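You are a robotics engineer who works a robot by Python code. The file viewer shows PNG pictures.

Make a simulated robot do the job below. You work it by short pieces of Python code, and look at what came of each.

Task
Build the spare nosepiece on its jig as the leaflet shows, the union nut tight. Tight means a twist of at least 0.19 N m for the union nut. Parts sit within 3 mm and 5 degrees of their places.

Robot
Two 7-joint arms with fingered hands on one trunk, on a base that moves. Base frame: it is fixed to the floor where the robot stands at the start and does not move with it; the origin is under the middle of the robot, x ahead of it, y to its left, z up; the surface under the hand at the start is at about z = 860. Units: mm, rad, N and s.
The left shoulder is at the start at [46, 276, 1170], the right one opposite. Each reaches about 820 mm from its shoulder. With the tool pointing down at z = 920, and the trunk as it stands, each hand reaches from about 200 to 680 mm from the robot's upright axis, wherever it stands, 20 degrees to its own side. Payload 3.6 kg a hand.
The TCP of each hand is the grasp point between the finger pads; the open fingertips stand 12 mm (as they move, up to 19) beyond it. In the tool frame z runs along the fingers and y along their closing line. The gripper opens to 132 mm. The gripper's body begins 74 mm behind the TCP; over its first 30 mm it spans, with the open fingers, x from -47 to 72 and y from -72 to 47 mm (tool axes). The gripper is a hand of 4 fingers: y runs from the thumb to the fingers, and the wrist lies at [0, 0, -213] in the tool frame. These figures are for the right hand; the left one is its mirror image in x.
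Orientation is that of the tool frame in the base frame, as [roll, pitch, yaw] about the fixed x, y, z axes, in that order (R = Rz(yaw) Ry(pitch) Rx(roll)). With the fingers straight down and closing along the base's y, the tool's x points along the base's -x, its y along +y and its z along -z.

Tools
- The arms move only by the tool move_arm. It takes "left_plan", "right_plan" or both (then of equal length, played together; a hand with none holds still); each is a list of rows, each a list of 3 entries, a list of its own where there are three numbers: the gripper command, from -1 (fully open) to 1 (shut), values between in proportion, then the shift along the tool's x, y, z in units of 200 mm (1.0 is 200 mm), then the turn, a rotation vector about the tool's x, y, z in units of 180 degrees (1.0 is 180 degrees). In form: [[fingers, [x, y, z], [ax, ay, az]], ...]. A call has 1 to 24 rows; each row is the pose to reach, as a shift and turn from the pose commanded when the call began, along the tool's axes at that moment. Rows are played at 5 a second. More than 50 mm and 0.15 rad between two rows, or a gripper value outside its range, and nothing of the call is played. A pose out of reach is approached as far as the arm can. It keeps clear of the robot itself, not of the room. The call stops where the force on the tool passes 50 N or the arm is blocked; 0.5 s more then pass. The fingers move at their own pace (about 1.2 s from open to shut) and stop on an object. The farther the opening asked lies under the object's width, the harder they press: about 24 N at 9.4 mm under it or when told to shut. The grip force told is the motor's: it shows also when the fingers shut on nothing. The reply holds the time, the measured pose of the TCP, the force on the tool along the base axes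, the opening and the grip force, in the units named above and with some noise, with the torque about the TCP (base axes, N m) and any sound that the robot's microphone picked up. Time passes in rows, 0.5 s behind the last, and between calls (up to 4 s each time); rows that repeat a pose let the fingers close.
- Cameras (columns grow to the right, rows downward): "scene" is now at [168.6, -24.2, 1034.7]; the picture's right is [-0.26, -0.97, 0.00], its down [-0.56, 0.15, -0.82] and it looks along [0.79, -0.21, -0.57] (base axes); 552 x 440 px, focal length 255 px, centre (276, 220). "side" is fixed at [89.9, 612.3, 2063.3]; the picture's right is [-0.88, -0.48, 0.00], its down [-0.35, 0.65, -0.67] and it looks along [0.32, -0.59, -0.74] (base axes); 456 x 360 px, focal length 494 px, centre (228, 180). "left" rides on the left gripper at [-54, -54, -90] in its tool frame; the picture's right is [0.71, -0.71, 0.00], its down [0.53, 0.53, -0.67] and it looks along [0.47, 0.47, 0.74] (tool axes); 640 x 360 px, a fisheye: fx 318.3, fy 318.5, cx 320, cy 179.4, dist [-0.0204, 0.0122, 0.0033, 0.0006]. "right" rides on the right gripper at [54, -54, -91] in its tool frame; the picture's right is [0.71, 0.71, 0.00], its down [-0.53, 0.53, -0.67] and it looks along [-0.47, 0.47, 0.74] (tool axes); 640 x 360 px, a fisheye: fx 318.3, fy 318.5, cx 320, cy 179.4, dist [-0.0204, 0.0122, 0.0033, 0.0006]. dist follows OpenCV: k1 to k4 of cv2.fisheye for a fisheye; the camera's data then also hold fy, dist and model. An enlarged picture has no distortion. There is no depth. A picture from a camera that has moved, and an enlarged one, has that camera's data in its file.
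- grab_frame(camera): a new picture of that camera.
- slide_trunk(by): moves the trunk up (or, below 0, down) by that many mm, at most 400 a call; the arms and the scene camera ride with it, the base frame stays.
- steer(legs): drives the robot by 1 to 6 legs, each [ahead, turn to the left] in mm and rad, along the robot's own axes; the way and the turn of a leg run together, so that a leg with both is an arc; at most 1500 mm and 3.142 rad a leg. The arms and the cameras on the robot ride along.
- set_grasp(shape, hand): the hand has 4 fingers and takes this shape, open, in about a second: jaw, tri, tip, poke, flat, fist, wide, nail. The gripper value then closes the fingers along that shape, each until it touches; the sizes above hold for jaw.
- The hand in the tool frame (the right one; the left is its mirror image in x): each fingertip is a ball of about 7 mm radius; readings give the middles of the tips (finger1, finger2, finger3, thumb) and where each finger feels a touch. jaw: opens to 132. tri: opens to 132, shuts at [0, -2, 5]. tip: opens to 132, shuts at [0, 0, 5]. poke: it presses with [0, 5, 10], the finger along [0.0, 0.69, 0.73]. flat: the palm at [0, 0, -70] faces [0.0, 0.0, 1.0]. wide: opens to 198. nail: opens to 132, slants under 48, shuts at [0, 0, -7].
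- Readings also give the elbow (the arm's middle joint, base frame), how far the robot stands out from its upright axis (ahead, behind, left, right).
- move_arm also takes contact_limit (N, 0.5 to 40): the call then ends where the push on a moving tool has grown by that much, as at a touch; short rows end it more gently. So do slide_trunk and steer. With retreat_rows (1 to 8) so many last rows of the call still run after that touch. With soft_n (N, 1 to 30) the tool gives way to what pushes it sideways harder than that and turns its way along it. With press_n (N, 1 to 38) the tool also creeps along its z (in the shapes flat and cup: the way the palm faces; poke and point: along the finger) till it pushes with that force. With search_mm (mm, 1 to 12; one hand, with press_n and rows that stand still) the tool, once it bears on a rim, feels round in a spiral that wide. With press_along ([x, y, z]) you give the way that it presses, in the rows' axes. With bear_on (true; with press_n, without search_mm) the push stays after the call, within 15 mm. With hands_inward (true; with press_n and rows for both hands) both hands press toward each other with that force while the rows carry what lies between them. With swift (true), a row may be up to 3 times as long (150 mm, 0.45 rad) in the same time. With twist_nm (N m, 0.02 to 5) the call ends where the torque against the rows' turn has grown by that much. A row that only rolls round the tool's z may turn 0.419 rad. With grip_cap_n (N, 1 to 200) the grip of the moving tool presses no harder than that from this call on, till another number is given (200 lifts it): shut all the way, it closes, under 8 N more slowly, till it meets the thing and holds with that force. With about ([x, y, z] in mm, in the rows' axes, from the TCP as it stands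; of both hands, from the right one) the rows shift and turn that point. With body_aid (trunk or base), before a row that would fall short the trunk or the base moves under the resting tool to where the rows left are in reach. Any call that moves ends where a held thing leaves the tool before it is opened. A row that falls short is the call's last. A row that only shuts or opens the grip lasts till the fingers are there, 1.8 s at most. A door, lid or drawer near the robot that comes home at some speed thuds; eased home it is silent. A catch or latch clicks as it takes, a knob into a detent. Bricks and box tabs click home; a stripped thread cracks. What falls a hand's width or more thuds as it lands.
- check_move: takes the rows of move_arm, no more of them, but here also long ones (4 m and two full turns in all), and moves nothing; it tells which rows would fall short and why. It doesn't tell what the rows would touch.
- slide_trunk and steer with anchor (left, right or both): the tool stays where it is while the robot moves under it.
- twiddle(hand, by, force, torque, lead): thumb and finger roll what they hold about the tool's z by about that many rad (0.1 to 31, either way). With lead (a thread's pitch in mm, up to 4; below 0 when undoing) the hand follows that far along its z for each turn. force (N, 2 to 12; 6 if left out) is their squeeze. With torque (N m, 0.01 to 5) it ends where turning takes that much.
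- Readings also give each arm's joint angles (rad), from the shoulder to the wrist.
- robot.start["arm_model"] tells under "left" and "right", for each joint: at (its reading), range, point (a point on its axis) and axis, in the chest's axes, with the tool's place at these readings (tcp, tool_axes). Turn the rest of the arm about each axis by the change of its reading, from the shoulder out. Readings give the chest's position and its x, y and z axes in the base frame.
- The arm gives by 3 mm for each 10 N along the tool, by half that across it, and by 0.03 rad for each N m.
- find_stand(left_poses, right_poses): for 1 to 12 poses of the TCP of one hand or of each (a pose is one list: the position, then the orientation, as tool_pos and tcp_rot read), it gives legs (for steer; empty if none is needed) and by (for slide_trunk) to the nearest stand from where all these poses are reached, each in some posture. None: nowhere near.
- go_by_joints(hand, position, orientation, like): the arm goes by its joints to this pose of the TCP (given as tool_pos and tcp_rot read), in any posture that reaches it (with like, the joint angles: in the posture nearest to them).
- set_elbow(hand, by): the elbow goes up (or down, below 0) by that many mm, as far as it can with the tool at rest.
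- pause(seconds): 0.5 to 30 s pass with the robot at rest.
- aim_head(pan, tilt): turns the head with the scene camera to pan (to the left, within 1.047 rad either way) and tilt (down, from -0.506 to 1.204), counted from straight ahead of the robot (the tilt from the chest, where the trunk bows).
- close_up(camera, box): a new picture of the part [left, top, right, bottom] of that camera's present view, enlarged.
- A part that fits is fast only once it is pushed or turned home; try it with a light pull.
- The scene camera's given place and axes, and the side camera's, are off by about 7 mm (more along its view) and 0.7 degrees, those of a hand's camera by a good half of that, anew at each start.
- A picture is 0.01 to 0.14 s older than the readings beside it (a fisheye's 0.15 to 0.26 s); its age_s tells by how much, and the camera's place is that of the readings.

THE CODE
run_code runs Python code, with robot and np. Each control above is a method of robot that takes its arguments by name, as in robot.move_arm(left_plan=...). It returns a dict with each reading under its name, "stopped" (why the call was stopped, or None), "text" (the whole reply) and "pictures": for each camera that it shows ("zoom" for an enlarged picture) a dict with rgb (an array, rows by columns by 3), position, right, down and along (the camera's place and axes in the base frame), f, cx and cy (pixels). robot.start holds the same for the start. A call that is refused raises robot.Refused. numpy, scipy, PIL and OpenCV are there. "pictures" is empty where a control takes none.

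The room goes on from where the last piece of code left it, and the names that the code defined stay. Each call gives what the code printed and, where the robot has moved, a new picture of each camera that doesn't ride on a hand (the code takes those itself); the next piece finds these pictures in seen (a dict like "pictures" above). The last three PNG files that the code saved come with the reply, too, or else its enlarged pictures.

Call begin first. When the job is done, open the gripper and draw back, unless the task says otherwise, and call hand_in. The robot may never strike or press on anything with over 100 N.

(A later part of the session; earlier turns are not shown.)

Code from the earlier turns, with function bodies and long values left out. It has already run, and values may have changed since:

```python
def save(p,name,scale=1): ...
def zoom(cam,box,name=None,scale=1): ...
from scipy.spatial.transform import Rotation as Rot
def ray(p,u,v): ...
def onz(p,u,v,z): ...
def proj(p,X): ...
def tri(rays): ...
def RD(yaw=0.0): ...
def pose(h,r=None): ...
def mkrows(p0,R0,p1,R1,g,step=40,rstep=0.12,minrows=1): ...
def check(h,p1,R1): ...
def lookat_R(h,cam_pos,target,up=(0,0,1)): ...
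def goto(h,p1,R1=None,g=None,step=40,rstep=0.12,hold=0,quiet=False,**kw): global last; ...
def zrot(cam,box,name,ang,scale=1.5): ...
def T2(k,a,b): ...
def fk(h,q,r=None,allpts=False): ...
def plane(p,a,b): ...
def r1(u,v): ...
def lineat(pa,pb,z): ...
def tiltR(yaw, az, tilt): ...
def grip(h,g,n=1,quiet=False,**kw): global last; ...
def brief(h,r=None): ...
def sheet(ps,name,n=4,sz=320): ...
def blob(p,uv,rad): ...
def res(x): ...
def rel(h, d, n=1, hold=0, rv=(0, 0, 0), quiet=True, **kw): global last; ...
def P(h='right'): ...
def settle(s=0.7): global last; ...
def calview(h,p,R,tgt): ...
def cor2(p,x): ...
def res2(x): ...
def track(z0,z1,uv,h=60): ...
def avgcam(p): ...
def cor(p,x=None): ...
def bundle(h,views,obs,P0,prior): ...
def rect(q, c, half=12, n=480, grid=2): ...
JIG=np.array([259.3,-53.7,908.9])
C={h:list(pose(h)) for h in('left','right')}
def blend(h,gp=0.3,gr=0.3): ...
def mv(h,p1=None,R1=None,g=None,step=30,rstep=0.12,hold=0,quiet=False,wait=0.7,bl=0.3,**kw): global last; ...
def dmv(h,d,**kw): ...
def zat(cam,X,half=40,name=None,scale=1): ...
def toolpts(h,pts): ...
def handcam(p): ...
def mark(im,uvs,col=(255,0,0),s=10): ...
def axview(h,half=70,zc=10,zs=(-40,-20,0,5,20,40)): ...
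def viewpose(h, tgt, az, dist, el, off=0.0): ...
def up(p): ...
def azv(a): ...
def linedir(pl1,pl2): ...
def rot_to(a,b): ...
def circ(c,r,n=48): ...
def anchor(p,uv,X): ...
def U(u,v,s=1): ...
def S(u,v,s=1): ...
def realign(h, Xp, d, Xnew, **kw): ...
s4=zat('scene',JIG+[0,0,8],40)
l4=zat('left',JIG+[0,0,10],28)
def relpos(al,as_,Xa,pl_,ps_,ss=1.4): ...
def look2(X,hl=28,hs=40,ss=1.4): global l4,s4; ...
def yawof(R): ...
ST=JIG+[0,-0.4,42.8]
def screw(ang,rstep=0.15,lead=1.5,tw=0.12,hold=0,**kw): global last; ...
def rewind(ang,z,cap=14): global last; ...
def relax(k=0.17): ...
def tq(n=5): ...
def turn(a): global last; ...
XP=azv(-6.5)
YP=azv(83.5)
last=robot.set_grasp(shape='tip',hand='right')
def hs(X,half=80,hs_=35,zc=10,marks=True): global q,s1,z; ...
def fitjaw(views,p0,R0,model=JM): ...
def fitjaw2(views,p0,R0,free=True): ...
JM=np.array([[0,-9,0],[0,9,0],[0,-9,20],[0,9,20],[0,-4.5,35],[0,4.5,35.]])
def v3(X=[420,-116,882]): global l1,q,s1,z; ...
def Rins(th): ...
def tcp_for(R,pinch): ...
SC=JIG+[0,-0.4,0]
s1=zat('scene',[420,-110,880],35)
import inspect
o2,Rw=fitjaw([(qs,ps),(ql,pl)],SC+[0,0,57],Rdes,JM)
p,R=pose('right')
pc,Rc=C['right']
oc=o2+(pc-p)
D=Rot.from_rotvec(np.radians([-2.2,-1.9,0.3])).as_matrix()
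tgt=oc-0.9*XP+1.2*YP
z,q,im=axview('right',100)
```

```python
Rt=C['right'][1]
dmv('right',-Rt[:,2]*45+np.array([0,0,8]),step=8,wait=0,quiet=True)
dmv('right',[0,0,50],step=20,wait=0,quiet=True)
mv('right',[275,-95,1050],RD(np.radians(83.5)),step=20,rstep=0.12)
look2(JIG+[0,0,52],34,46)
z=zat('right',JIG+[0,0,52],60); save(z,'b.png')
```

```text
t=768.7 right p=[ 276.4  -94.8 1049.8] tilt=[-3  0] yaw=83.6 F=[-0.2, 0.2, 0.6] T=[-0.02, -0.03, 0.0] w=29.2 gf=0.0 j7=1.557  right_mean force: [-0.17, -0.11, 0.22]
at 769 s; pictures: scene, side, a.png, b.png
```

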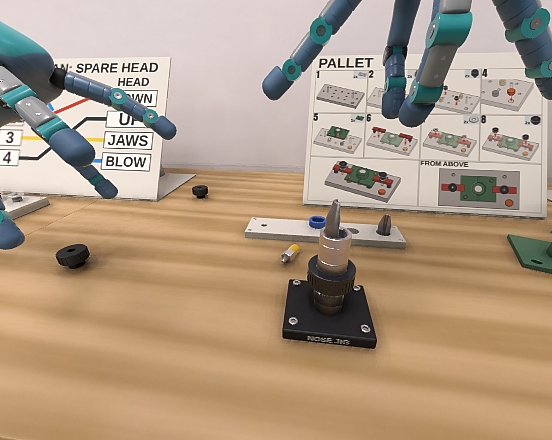

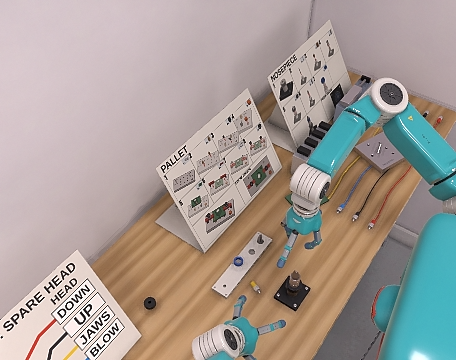

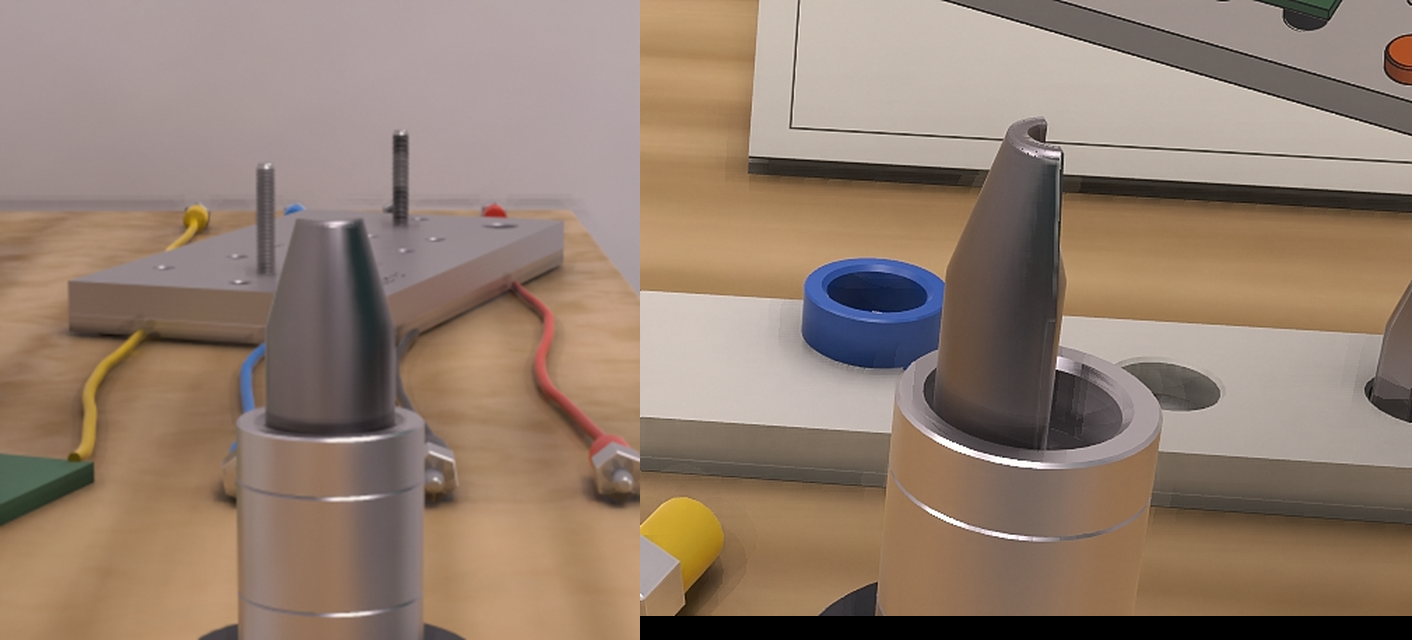

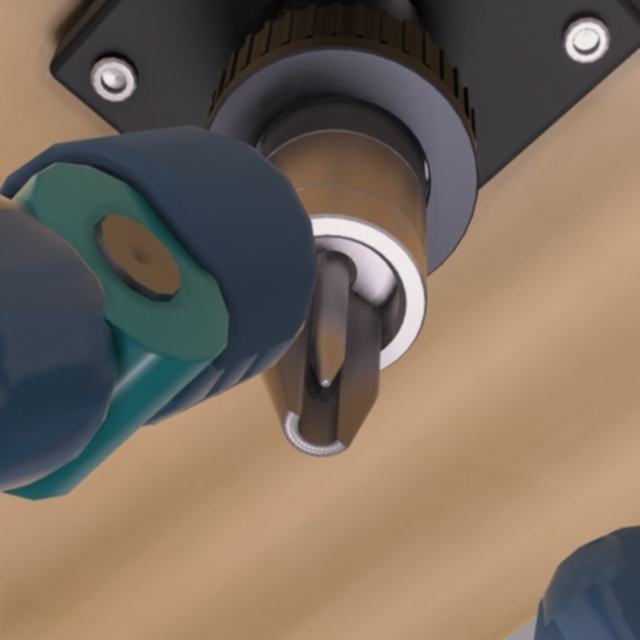

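```python
R=RD(np.radians(83.5)); X=JIG+[0,0,60]
mv('right',X-R@np.array([8,-8,55.]),R,g=-0.6,step=15)
za=cor(zat('right',X,45)); zb=cor(zat('right',JIG+[0,0,-10],110))
save(np.hstack([za['rgb'],zb['rgb']]),'a.png')
```

```text
t=770.8 right p=[ 252.9  -44.2 1023.9] tilt=[-3  0] yaw=83.6 F=[0.0, 0.4, 0.2] T=[0.02, -0.01, 0.03] w=104.2 gf=0.0 j7=1.693  right_mean force: [0.17, -0.26, 0.12]
at 771 s; pictures: scene, side, a.png
```

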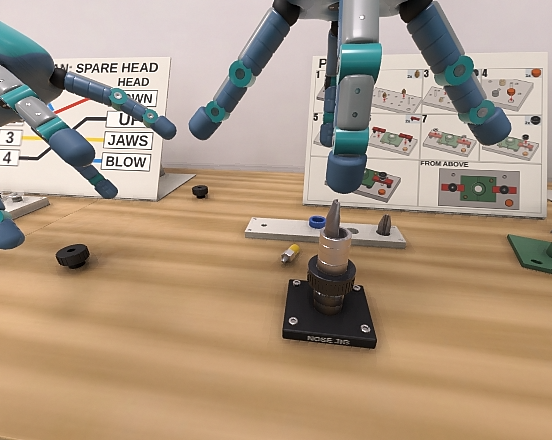

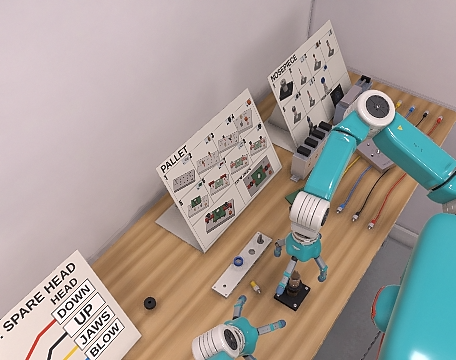

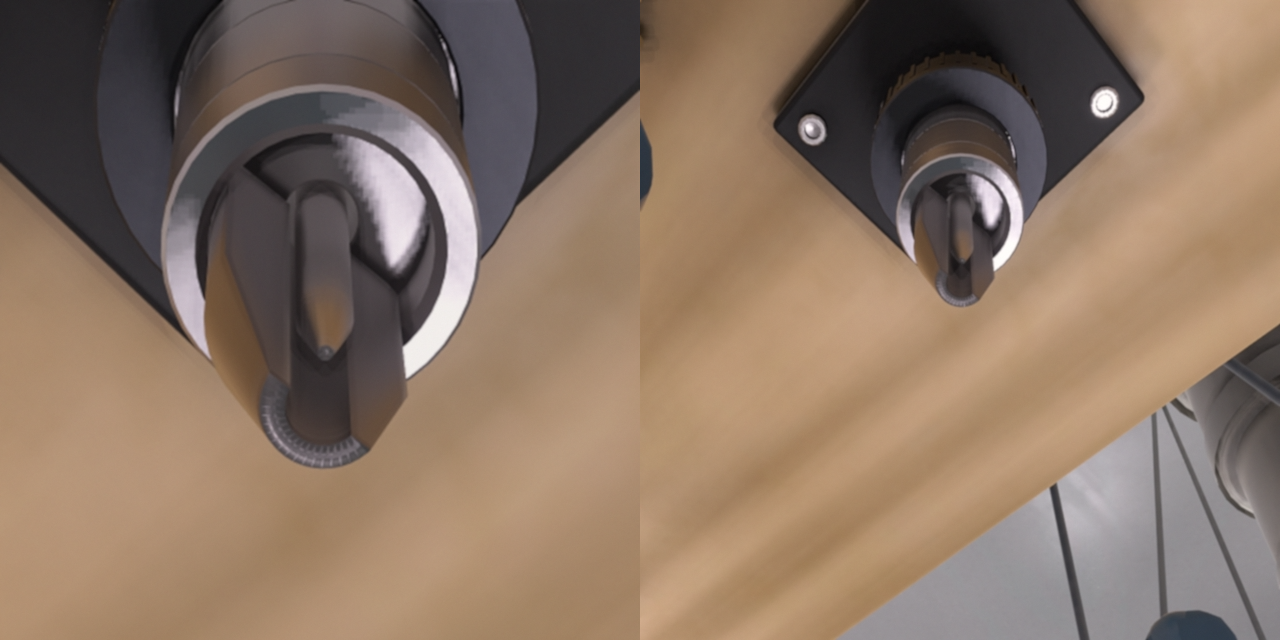

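```python
def azof(q,a,b,zz):
    A=onz(q,*a,zz); B=onz(q,*b,zz); d=B-A
    return round(np.degrees(np.arctan2(d[1],d[0])),1), round(np.linalg.norm(d),1), ((A+B)/2-SC).round(1)
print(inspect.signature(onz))
print('jaw bottom',azof(za,(399,294),(245,165),JIG[2]+35))
print('jaw top',azof(za,(369,448),(272,374),JIG[2]+70))
print('jaw shoulder',azof(za,(406,393),(226,254),JIG[2]+55))
print('plate side',azof(zb,(905-640,250),(775-640,125),873), azof(za,(180,335),(0,163),873))
print('plate front',azof(za,(515,205),(640,90),873))
print('screws',azof(zb,(812-640,129),(1104-640,102),875))
```

```text
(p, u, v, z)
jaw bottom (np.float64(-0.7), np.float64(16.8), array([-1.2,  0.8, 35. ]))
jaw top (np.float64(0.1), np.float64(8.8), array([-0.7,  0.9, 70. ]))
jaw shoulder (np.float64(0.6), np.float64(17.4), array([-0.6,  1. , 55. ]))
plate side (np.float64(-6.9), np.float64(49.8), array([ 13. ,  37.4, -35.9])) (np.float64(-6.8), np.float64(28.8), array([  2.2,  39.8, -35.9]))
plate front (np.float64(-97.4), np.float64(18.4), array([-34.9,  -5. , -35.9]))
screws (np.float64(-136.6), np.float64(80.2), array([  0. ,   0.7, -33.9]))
at 771 s; pictures: none, as the robot has not moved
```

```python
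Rq=RD(np.radians(-6.5))
J2=np.array([407.9,-161.5,0])
mv('right',[330,-110,1030],RD(np.radians(50)),g=0.6,step=30,wait=0,quiet=True)
T=J2+3.5*XP
mv('right',[T[0],T[1],990],Rq,step=30,wait=0,quiet=True)
mv('right',[T[0],T[1],916],Rq,step=15)
print(last['right_fingertips'])
hs([408,-161.5,888],90,30,zc=22)
```

```text
t=777.1 right p=[ 411.8 -161.6  915.2] tilt=[ 1 -1] yaw=-6.3 F=[0.4, -0.3, -0.2] T=[-0.02, 0.0, -0.01] w=26.4 gf=0.1 j7=2.658  right_mean force: [-0.01, 0.24, -0.14]
[[92.0, 0.4, -6.4], [-0.1, 20.2, 4.7], [-89.4, -0.5, -3.6], [-0.1, -20.7, 4.4]]
at 777 s; pictures: scene, side, a.png
```

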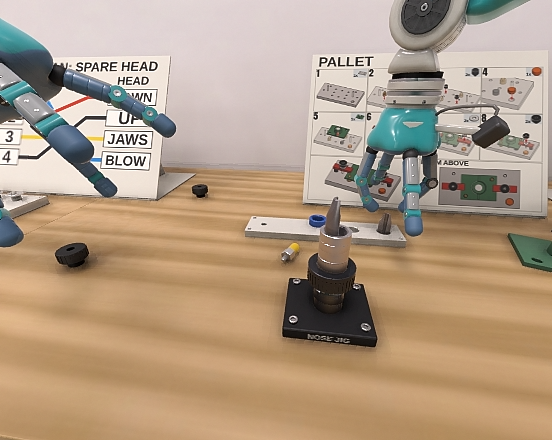

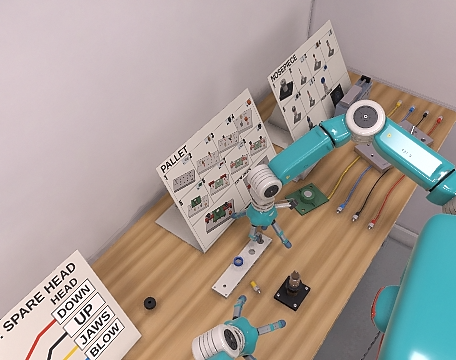

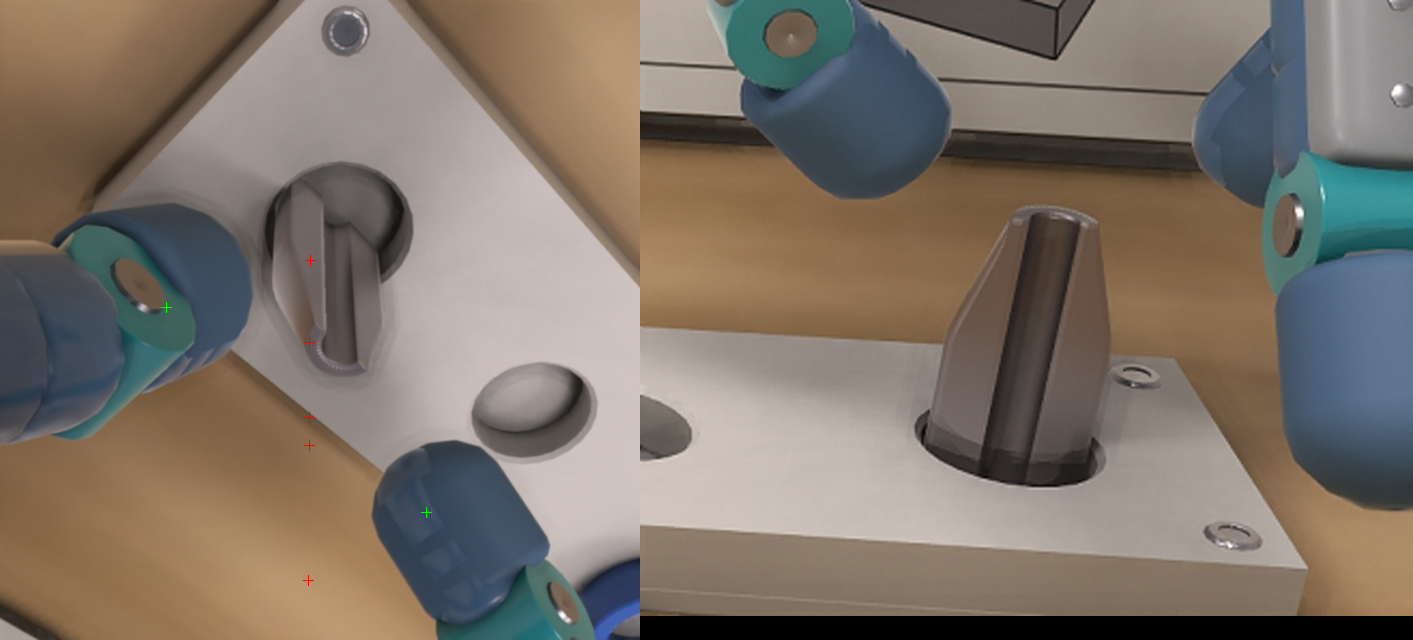

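```python
R02=np.stack([[-1,0,0],[0,1,0],[0,0,-1]],1).astype(float)
pts={0:(297,179),1:(378,248),3:(384,325),4:(317,326),5:(368,367)}
o,Rj=fitjaw([(q,pts)],np.array([3.5,0,52.]),R02,JM)
p,R=pose('right'); print(C['right'][0],p)
for zt in (897.5,898.5):
    A=onz(q,*pts[4],p[2]-zt); B=onz(q,*pts[5],p[2]-zt); A0=onz(q,*pts[0],p[2]-zt+35); B0=onz(q,*pts[1],p[2]-zt+35)
    print(zt,'top',(A+B)/2,B-A,'bottom',(A0+B0)/2,B0-A0)
```

```text
jaw origin [ 0.27  5.87 61.39] axis [-0.02  0.02 -1.  ] back [-1.    0.02  0.02] lateral [0.03 1.   0.02] rms 0.23
[ 411.57 -161.76  915.64] [ 411.8 -161.6  915.2]
897.5 top [ 3.45  2.19 17.7 ] [0.3  8.62 0.  ] bottom [ 3.27  2.5  52.7 ] [ 0.86 16.26  0.  ]
898.5 top [ 3.9   1.69 16.7 ] [0.3  8.54 0.  ] bottom [ 3.61  2.13 51.7 ] [ 0.85 16.14  0.  ]
at 777 s; pictures: none, as the robot has not moved
```

```python
dmv('right',1.0*YP,wait=0,quiet=True)
pc=C['right'][0]
mv('right',[pc[0],pc[1],887.3],step=5,contact_limit=2)
print(last['right_fingertips'])
hs([408,-161.5,884],70,25,zc=5)
```

```text
t=780.0 right p=[ 410.8 -160.8  887.3] tilt=[ 1 -1] yaw=-6.3 F=[0.3, -0.2, 0.1] T=[0.02, 0.01, 0.01] w=26.4 gf=0.1 j7=2.66  right_mean force: [0.1, -0.24, -0.31]
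[[92.0, 0.4, -6.4], [-0.1, 20.2, 4.7], [-89.4, -0.5, -3.6], [-0.1, -20.7, 4.4]]
at 780 s; pictures: scene, side, a.png
```

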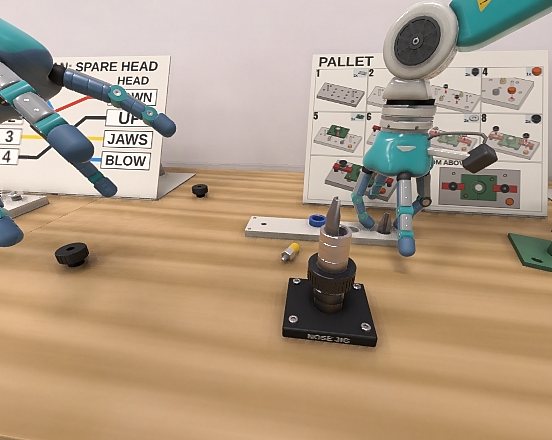

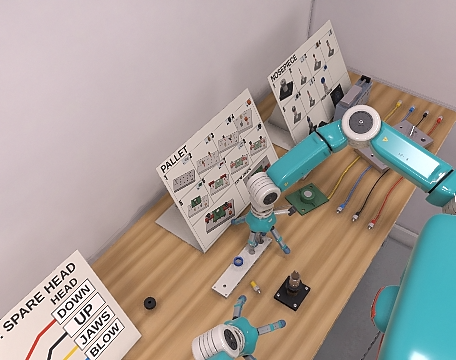

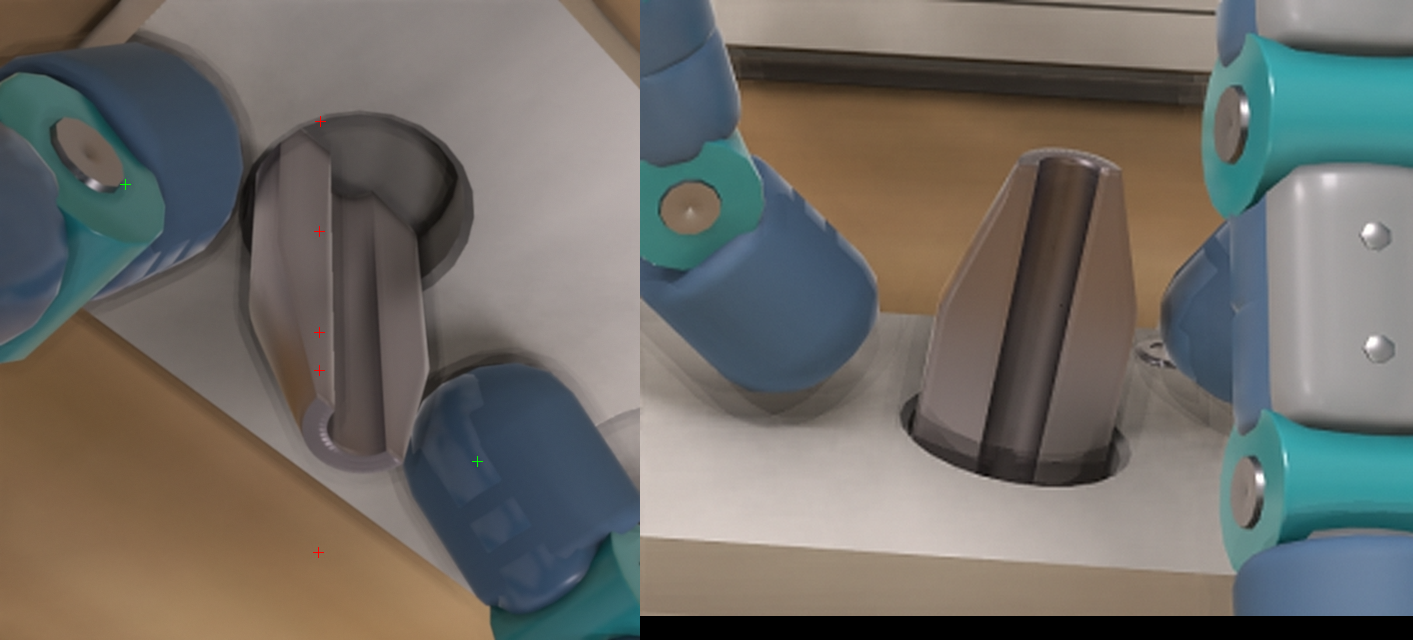

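```python
pts={0:(303,128),1:(416,234),3:(428,365),4:(321,399),5:(403,461)}
p,R=pose('right'); print(C['right'][0],p)
for zt in (897.5,898.5):
    A=onz(q,*pts[4],p[2]-zt); B=onz(q,*pts[5],p[2]-zt); A0=onz(q,*pts[0],p[2]-zt+35); B0=onz(q,*pts[1],p[2]-zt+35)
    print(zt,'top',(A+B)/2,B-A,'bottom',(A0+B0)/2,B0-A0,'sh',onz(q,*pts[3],p[2]-zt+15))
# pocket rim as a check
for uv in [(240,205),(474,205),(357,112),(425,290)]: print(onz(q,*uv,p[2]-870.6))
# scene: fingertips vs jaw
qs=anchor(s1,S(1068-640,169,1.4),np.array([407.9,-161.5,898]))
for uv in [(879,297),(1161,312),(1137,318),(941,300),(1020,167),(1119,172)]:
    o_,d_=ray(qs,*S(uv[0]-640,uv[1],1.4))
    out=[]
    for dd in (0,3.5):
        t=((J2+dd*XP-o_)@XP)/(d_@XP); X=o_+t*d_; out.append((round((X-J2)@YP,1),round(X[2],1)))
    print(uv,out)
```

```text
[ 411.42 -160.78  887.3 ] [ 410.8 -160.8  887.3]
897.5 top [  4.18   0.41 -10.2 ] [0.07 8.67 0.  ] bottom [ 4.23  1.16 24.8 ] [-0.41 15.56  0.  ] sh [4.18 8.82 4.8 ]
898.5 top [  4.78  -0.26 -11.2 ] [0.07 8.55 0.  ] bottom [ 4.64  0.7  23.8 ] [-0.41 15.42  0.  ] sh [4.68 8.18 3.8 ]
[-1.47 -8.36 16.7 ]
[12.96  5.96 16.7 ]
[11.97 -7.68 16.7 ]
[ 3.88  9.74 16.7 ]
(879, 297) [(np.float64(14.7), np.float64(883.7)), (np.float64(13.7), np.float64(882.0))]
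(1161, 312) [(np.float64(-11.1), np.float64(883.8)), (np.float64(-12.3), np.float64(882.1))]
(1137, 318) [(np.float64(-9.0), np.float64(883.0)), (np.float64(-10.3), np.float64(881.3))]
(941, 300) [(np.float64(9.0), np.float64(883.7)), (np.float64(8.0), np.float64(882.1))]
(1020, 167) [(np.float64(4.3), np.float64(898.0)), (np.float64(3.2), np.float64(896.4))]
(1119, 172) [(np.float64(-4.6), np.float64(898.0)), (np.float64(-5.8), np.float64(896.5))]
at 780 s; pictures: none, as the robot has not moved
```

```python
dmv('right',-0.5*YP-0.3*XP+[0,0,-0.6],wait=0.5,bl=0)
mv('right',g=1,grip_cap_n=7,hold=4,wait=0.5,bl=0)
print(last['right_fingertips'])
t=last.get('right_touch')
if t and t[1] and t[3] and 12<last['right_grip_width']<20:
    dmv('right',[0,0,2],step=1,wait=0.7,bl=0)
    print(last['right_fingertips'])
hs([408,-161.5,884],70,25,zc=5)
```

```text
t=781.1 right p=[ 411.3 -161.1  887.5] tilt=[ 1 -1] yaw=-6.3 F=[0.3, 0.5, -0.5] T=[-0.02, 0.0, 0.0] w=26.4 gf=0.1 j7=2.66  right_mean force: [0.13, -0.2, -0.13]
t=783.4 right p=[ 411.3 -161.   887.5] tilt=[ 1 -1] yaw=-6.3 F=[0.6, 0.9, 0.2] T=[-0.03, -0.01, 0.02] w=12.2 gf=6.7 j7=2.66  right_mean force: [0.06, -0.32, 0.11] right_touch: [-, [1.3, 8.1, 4.6], -, [0.9, -8.3, 4.6]]
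[[80.5, -0.3, 2.1], [0.3, 12.5, 5.0], [-86.3, 0.1, -1.3], [0.4, -12.3, 5.1]]
t=785.0 right p=[ 411.9 -162.3  889.3] tilt=[ 1 -1] yaw=-6.3 F=[-0.8, 1.0, 0.5] T=[0.0, 0.0, 0.0] w=12.2 gf=7.6 j7=2.658  right_mean force: [-0.1, 0.12, -0.03] right_touch: [-, [1.7, 7.5, 3.8], -, [1.4, -8.2, 4.8]]
[[80.5, -0.3, 2.1], [0.3, 12.5, 5.0], [-84.3, 0.5, -0.9], [0.4, -12.3, 5.1]]
at 785 s; pictures: scene, side, a.png
```

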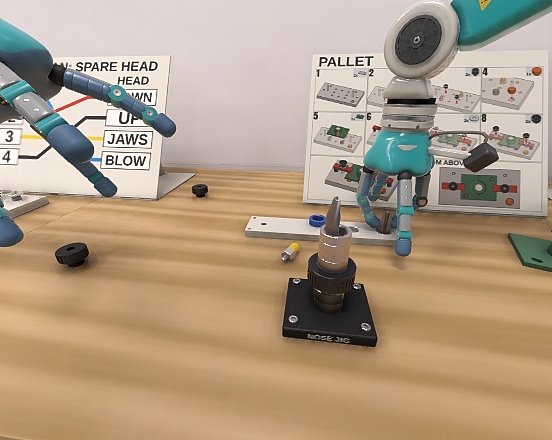

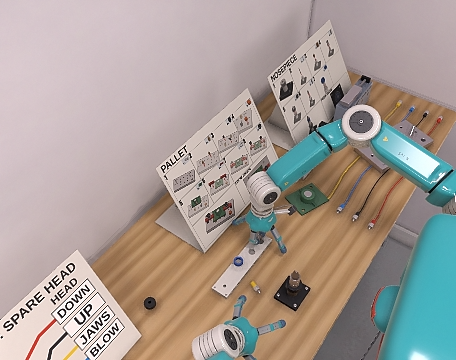

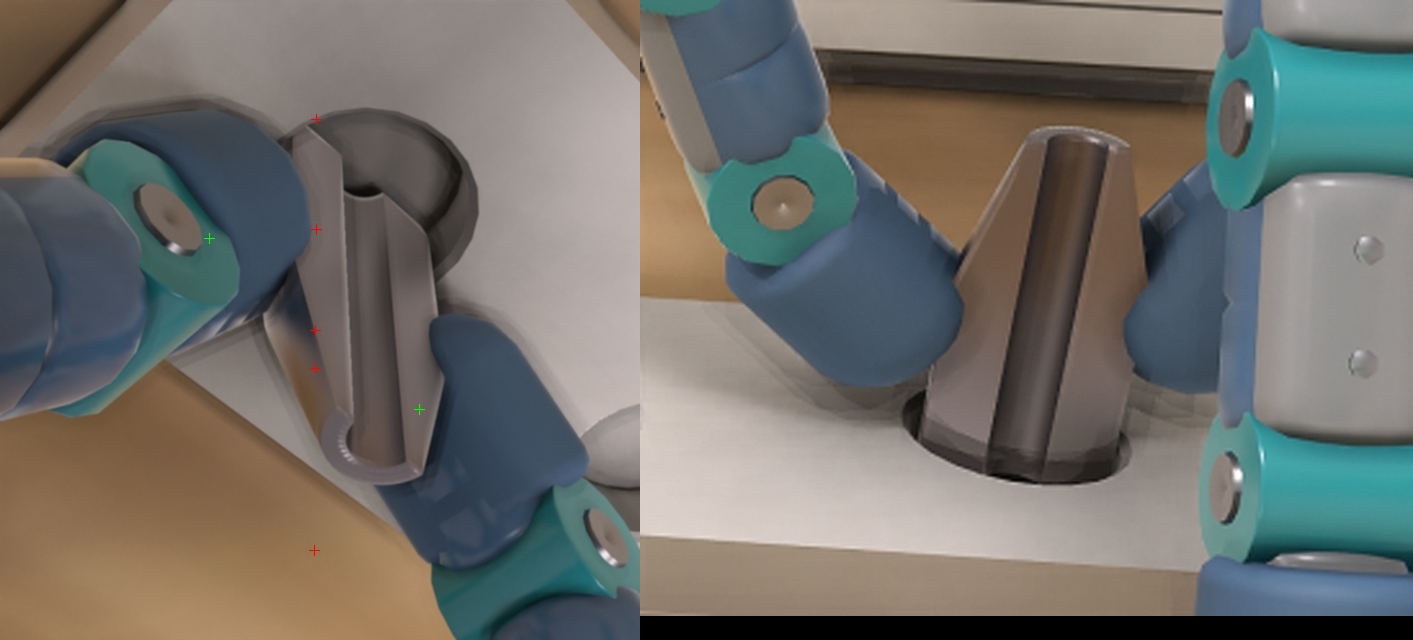

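```python
im0=z['rgb'].copy(); q0=q
settle(2.0); brief('right'); print(last['right_fingertips'])
z,q,im=axview('right',70,zc=5)
save(np.hstack([mark(im0,proj(q0,[[0,0,k] for k in (-20,0,5,20)])),im]),'a.png')
```

```text
t=787.0 right p=[ 411.9 -162.3  889.3] tilt=[ 1 -1] yaw=-6.3 F=[0.1, -0.2, -0.4] T=[0.0, -0.04, 0.0] w=12.2 gf=6.9 j7=2.658  right_mean force: [0.13, -0.11, 0.09] right_touch: [-, [0.7, 7.9, 4.9], -, [1.1, -7.7, 5.0]]
[[80.5, -0.3, 2.1], [0.3, 12.5, 5.0], [-84.3, 0.5, -0.9], [0.4, -12.3, 5.1]]
at 787 s; pictures: scene, side, a.png
```

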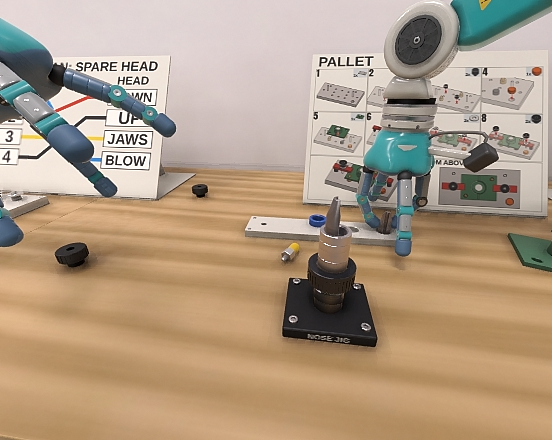

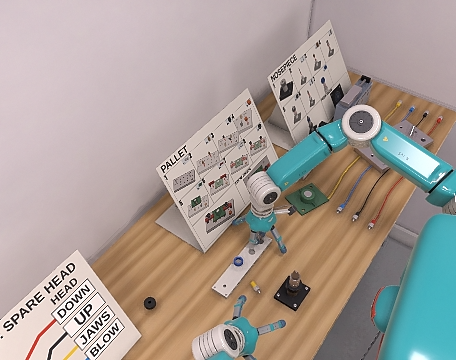

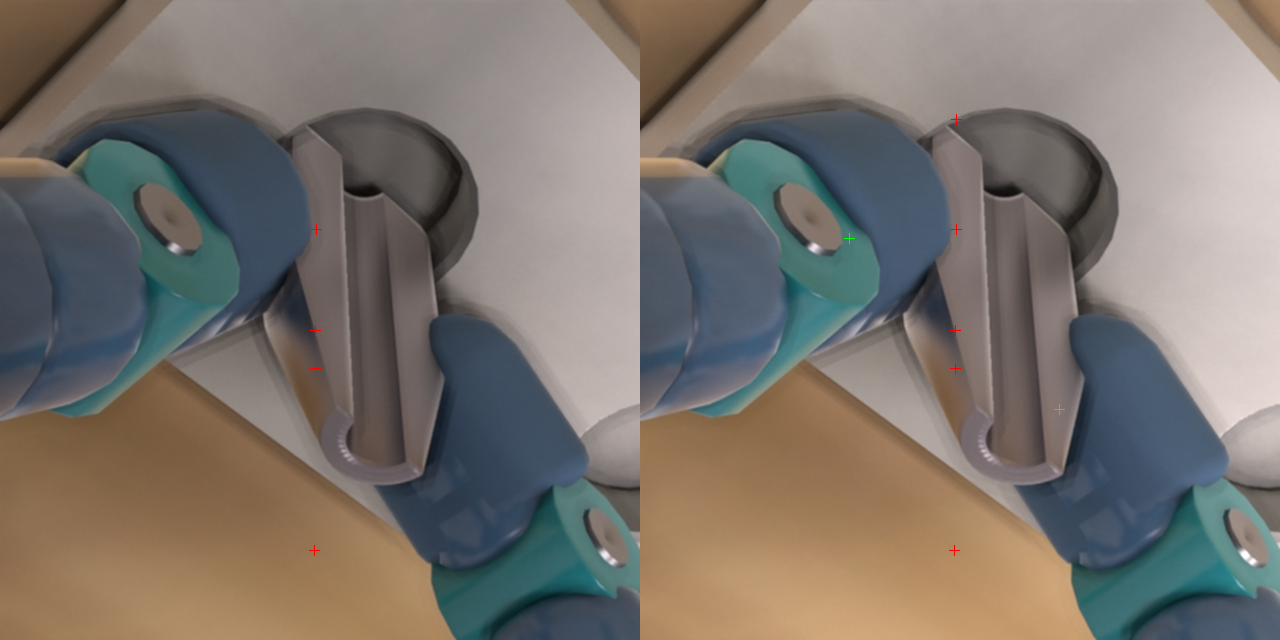

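```python
dmv('right',[0,0,12],step=3,wait=0,quiet=True)
dmv('right',[0,0,110],step=20,wait=0,quiet=True)
print(last['right_grip_width'],last.get('right_touch'))
mv('right',[370,-140,1030],RD(np.radians(85)),step=20,rstep=0.12,wait=0,quiet=True)
mv('right',[320,-110,1035],RD(np.radians(178)),step=20,rstep=0.12,wait=0,quiet=True)
R270=RD(np.radians(270))
mv('right',SC+[0,-11,125],R270,step=20,rstep=0.12)
mv('right',SC+[0,-11,74],R270,step=6,contact_limit=2)
look2(JIG+[0,-4,58],36,50)
z,q,im=axview('right',90); save(im,'b.png')
```

```text
11.8 [None, [0.6, 8.0, 5.3], None, [1.3, -7.9, 4.7]]
t=799.9 right p=[ 258.7  -65.5 1034.3] tilt=[-4  0] yaw=-90.0 F=[0.0, 0.1, 0.3] T=[0.0, 0.03, 0.01] w=11.2 gf=7.2 j7=-1.532  right_mean force: [0.04, -0.05, -0.32] right_touch: [-, [1.1, 8.3, 5.2], -, [1.0, -7.9, 5.9]]
t=803.0 right p=[259.2 -65.6 982. ] tilt=[-4  0] yaw=-90.0 F=[-0.4, -1.0, -0.9] T=[0.0, 0.02, -0.04] w=11.5 gf=6.8 j7=-1.51  right_mean force: [0.06, -0.04, -0.36] right_touch: [-, [0.9, 7.9, 5.6], -, [0.7, -6.4, 5.9]]
at 803 s; pictures: scene, side, a.png, b.png
```

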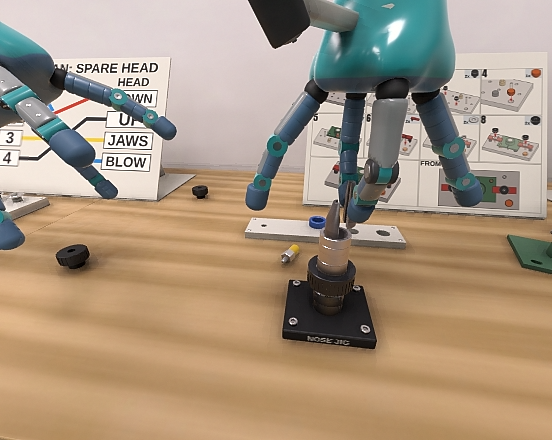

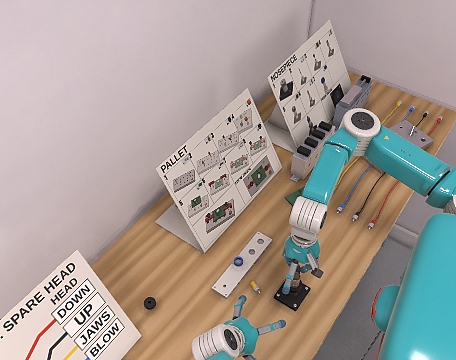

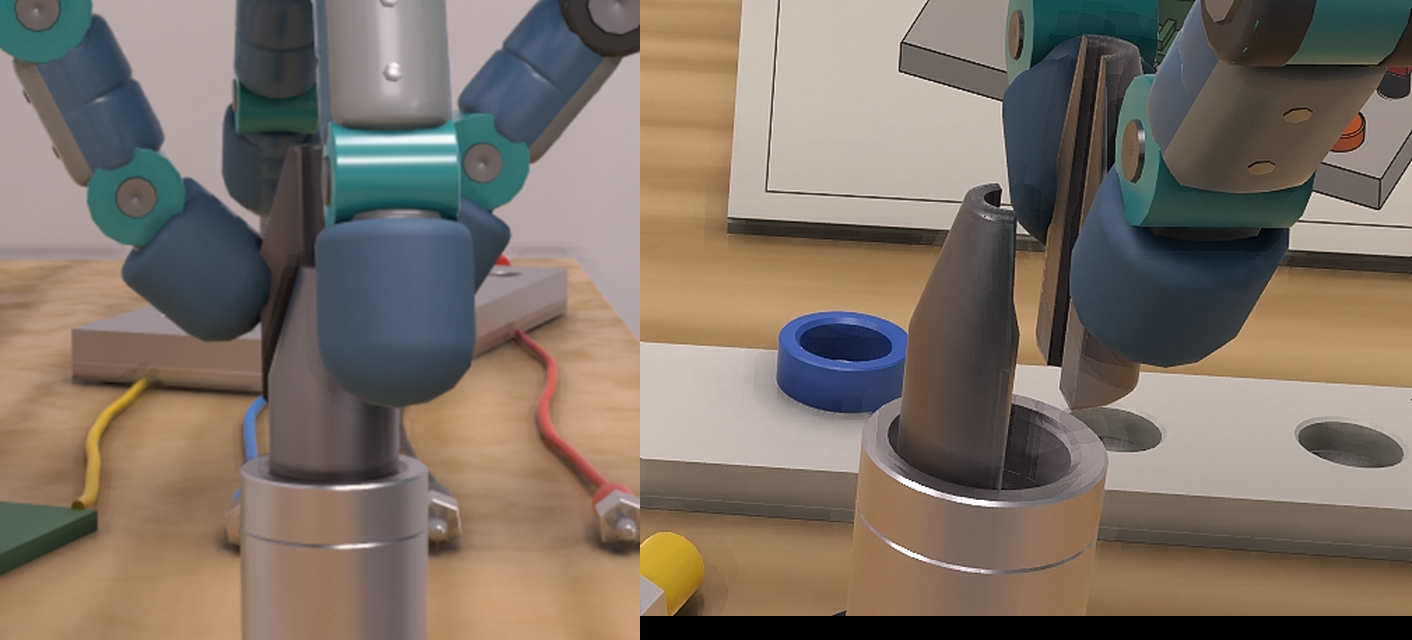

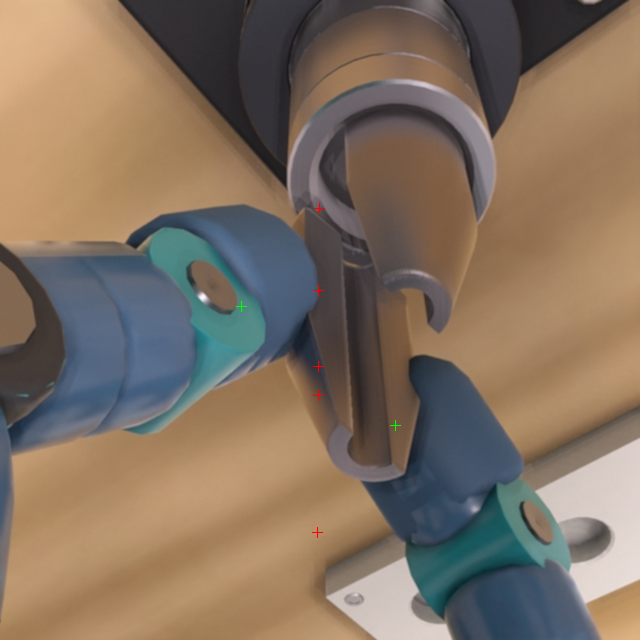

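```python
JM2=np.array([[0,-8.3,0],[0,8.3,0],[0,-8.7,20],[0,8.7,20],[0,-4.3,35],[0,4.3,35.]])
qs=anchor(s4,S(985-640,446,1.4),ST); ql=anchor(l4,U(334,469),ST)
qh=anchor(cor(z),(391,170),ST)
Rd2=np.stack([[0,-1,0],[1,0,0],[0,0,1.]],1)
ps={0:S(1072-640,412,1.4),1:S(1037-640,345,1.4),5:S(1085-640,36,1.4)}
pl={1:U(265,394),5:U(288,145)}
ph={0:(307,208),4:(340,423),5:(405,471)}
for vs in ([(qs,ps),(ql,pl)],[(qs,ps),(ql,pl),(qh,ph)]):
    o2,Rw=fitjaw(vs,SC+[0,-5,49],Rd2,JM2)
    print((o2-SC).round(2),np.degrees(Rot.from_matrix(Rd2@Rw.T).as_rotvec()))
# jaw 1 for comparison
Rd1=np.stack([[0,1,0],[-1,0,0],[0,0,1.]],1)
o1,Rw1=fitjaw([(qs,{5:S(1014-640,212,1.4),4:S(1001-640,184,1.4),2:S(1019-640,328,1.4)}),(qh,{5:(383,281),4:(440,333),3:(351,209)})],SC+[0,0,35],Rd1,JM2)
print((o1-SC).round(2),np.degrees(Rot.from_matrix(Rd1@Rw1.T).as_rotvec()))
```

```text
jaw origin [259.57 -60.65 960.81] axis [ 0.03 -0.    1.  ] back [-0.01 -1.   -0.  ] lateral [ 1.   -0.01 -0.03] rms 0.45
[ 0.27 -6.55 51.91] [-0.25 -1.62  0.65]
jaw origin [259.85 -60.84 960.87] axis [ 0.03 -0.    1.  ] back [ 0.01 -1.   -0.  ] lateral [ 1.    0.01 -0.03] rms 0.44
[ 0.55 -6.74 51.97] [-0.12 -1.88 -0.58]
jaw origin [258.43 -60.93 944.29] axis [0.12 0.18 0.98] back [ 0.08  0.98 -0.19] lateral [-0.99  0.1   0.1 ] rms 0.99
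[-0.87 -6.83 35.39] [10.62 -6.47  5.43]
at 803 s; pictures: none, as the robot has not moved
```

```python
p,R=pose('right'); pc,Rc=C['right']
oc=SC+np.array([0.4,-6.6,51.9])+(pc-p)*0.5
D=Rot.from_rotvec(np.radians([-0.2,-1.6,0])).as_matrix()
tgt=oc+np.array([-0.4,5.3,-3])
mv('right',tgt+D@(pc-oc),D@Rc,step=2,rstep=0.03,wait=0,quiet=True,contact_limit=2)
dmv('right',[0,0,-4.3],step=2,contact_limit=2,bl=0)
look2(JIG+[0,-2,54],32,42)
z,q,im=axview('right',80,zc=18); save(im,'b.png')
```

```text
t=805.9 right p=[258.4 -59.9 976.5] tilt=[30 -1] yaw=-90.0 F=[0.6, 0.0, -0.1] T=[-0.02, -0.01, 0.01] w=11.5 gf=7.1 j7=-1.473  right_mean force: [-0.01, -0.12, -0.11] right_touch: [-, [0.7, 7.5, 5.4], -, [1.6, -7.4, 4.7]]
at 806 s; pictures: scene, side, a.png, b.png
```

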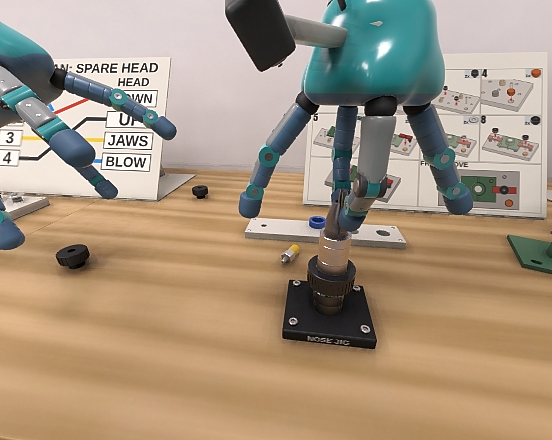

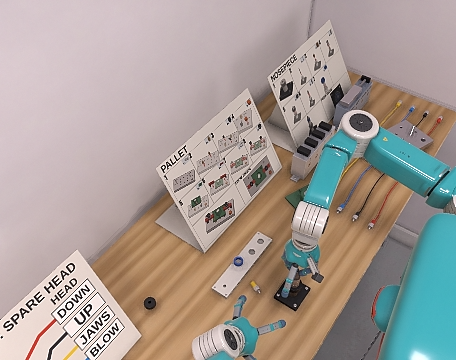

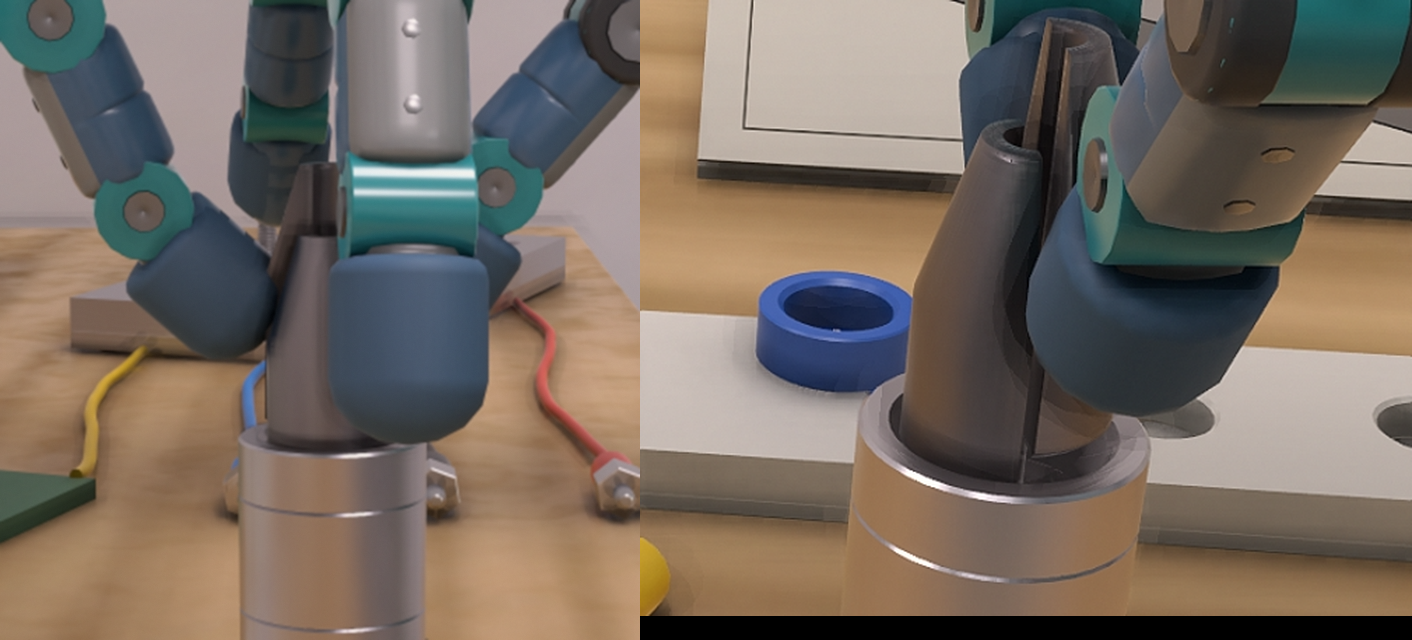

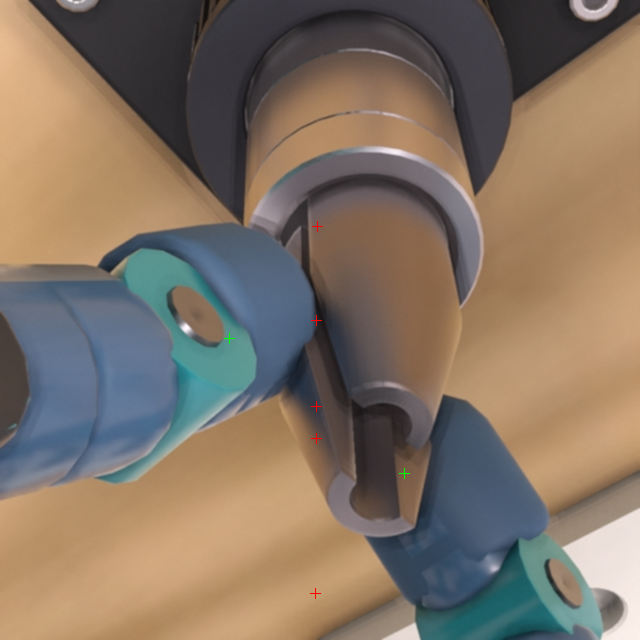

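```python
dmv('right',[0,0.2,0],wait=0,quiet=True)
dmv('right',[0,0,-7.5],step=1,contact_limit=2.0,bl=0)
look2(JIG+[0,-2,54],32,42)
z,q,im=axview('right',80,zc=14); save(im,'b.png')
```

```text
t=808.9 right p=[258.6 -59.4 967.8] tilt=[30 -1] yaw=-90.0 F=[0.0, 0.4, 0.2] T=[0.0, 0.05, -0.01] w=12.0 gf=6.6 j7=-1.475  right_mean force: [-0.22, -0.17, -0.47] right_touch: [-, [0.6, 7.7, 5.3], -, [0.4, -6.8, 5.2]]
at 809 s; pictures: scene, side, a.png, b.png
```

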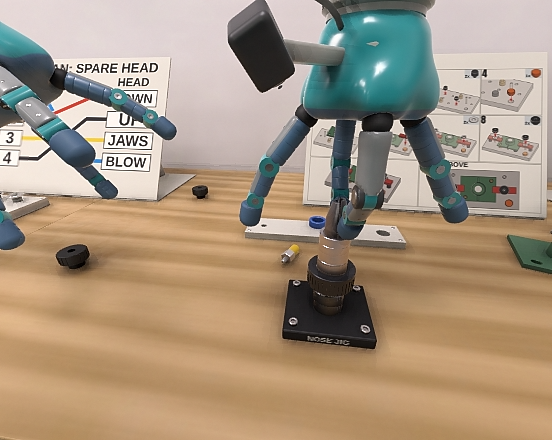

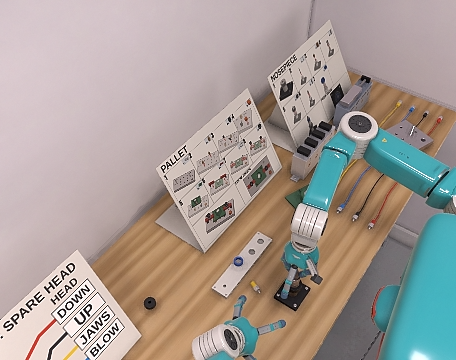

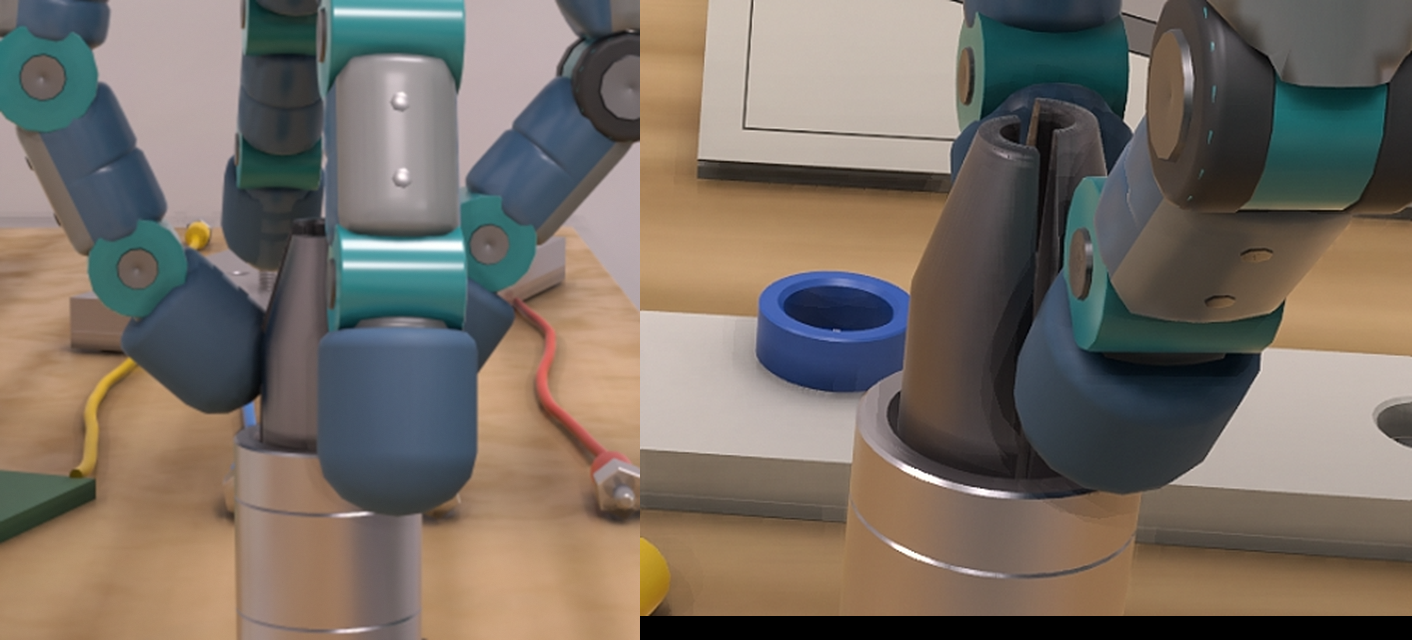

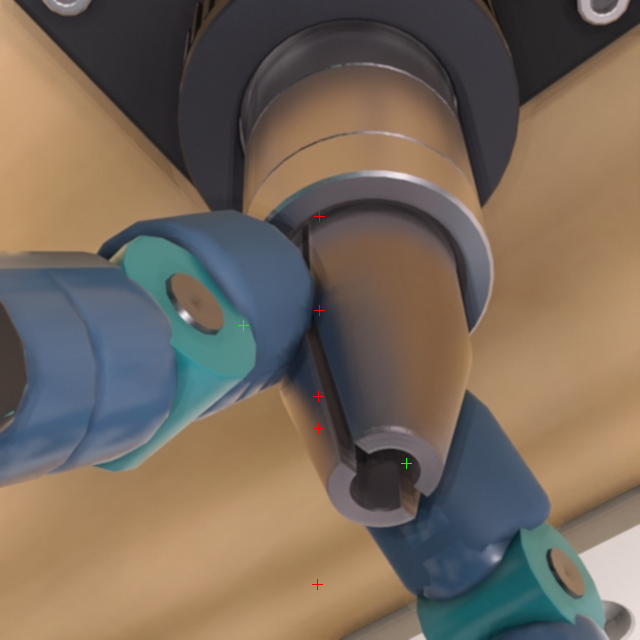

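```python
def yawabout(deg,X,**kw):
    D=Rot.from_rotvec([0,0,np.radians(deg)]).as_matrix(); p,R=C['right']
    return mv('right',X+D@(p-X),D@R,**kw)
dmv('right',[-0.4,0,0],wait=0,quiet=True)
pc,Rc=C['right']; AX=pc+Rc@np.array([5.2,0,0]); print(AX-SC)
yawabout(-10,AX,rstep=0.03,step=1,bl=0,contact_limit=3)
z,q,im1=axview('right',80,zc=14)
yawabout(3.2,AX,rstep=0.03,step=1,bl=0,wait=0,quiet=True)
dmv('right',[0,0,-2],step=0.5,contact_limit=1.5,bl=0)
mv('right',g=0.55,hold=3,bl=0)
look2(JIG+[0,-2,54],32,42)
z,q,im=axview('right',80,zc=14); save(np.hstack([im1,im]),'b.png')
```

```text
[-1.44 -0.45 58.77]
t=811.4 right p=[257.5 -59.8 967.2] tilt=[24 -3] yaw=-99.7 F=[0.3, -0.5, -0.4] T=[0.0, 0.0, -0.02] w=12.0 gf=7.2 j7=-1.302  right_mean force: [-0.33, -0.03, -0.28] right_touch: [-, [1.2, 8.2, 4.9], -, [1.3, -6.2, 5.9]]
t=814.0 right p=[258.1 -59.4 967.6] tilt=[31 -4] yaw=-97.0 F=[-0.5, -0.1, 0.5] T=[0.0, -0.01, -0.01] w=12.1 gf=6.4 j7=-1.349  right_mean force: [0.3, 0.22, -0.17] right_touch: [-, [1.2, 8.5, 4.9], -, [0.8, -6.7, 5.2]]
t=816.5 right p=[259.3 -60.7 966.4] tilt=[31 -4] yaw=-97.0 F=[0.8, 0.3, 0.4] T=[0.05, 0.05, 0.02] w=29.8 gf=0.1 j7=-1.351  right_mean force: [-0.08, -0.12, 0.17]
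at 817 s; pictures: scene, side, a.png, b.png
```

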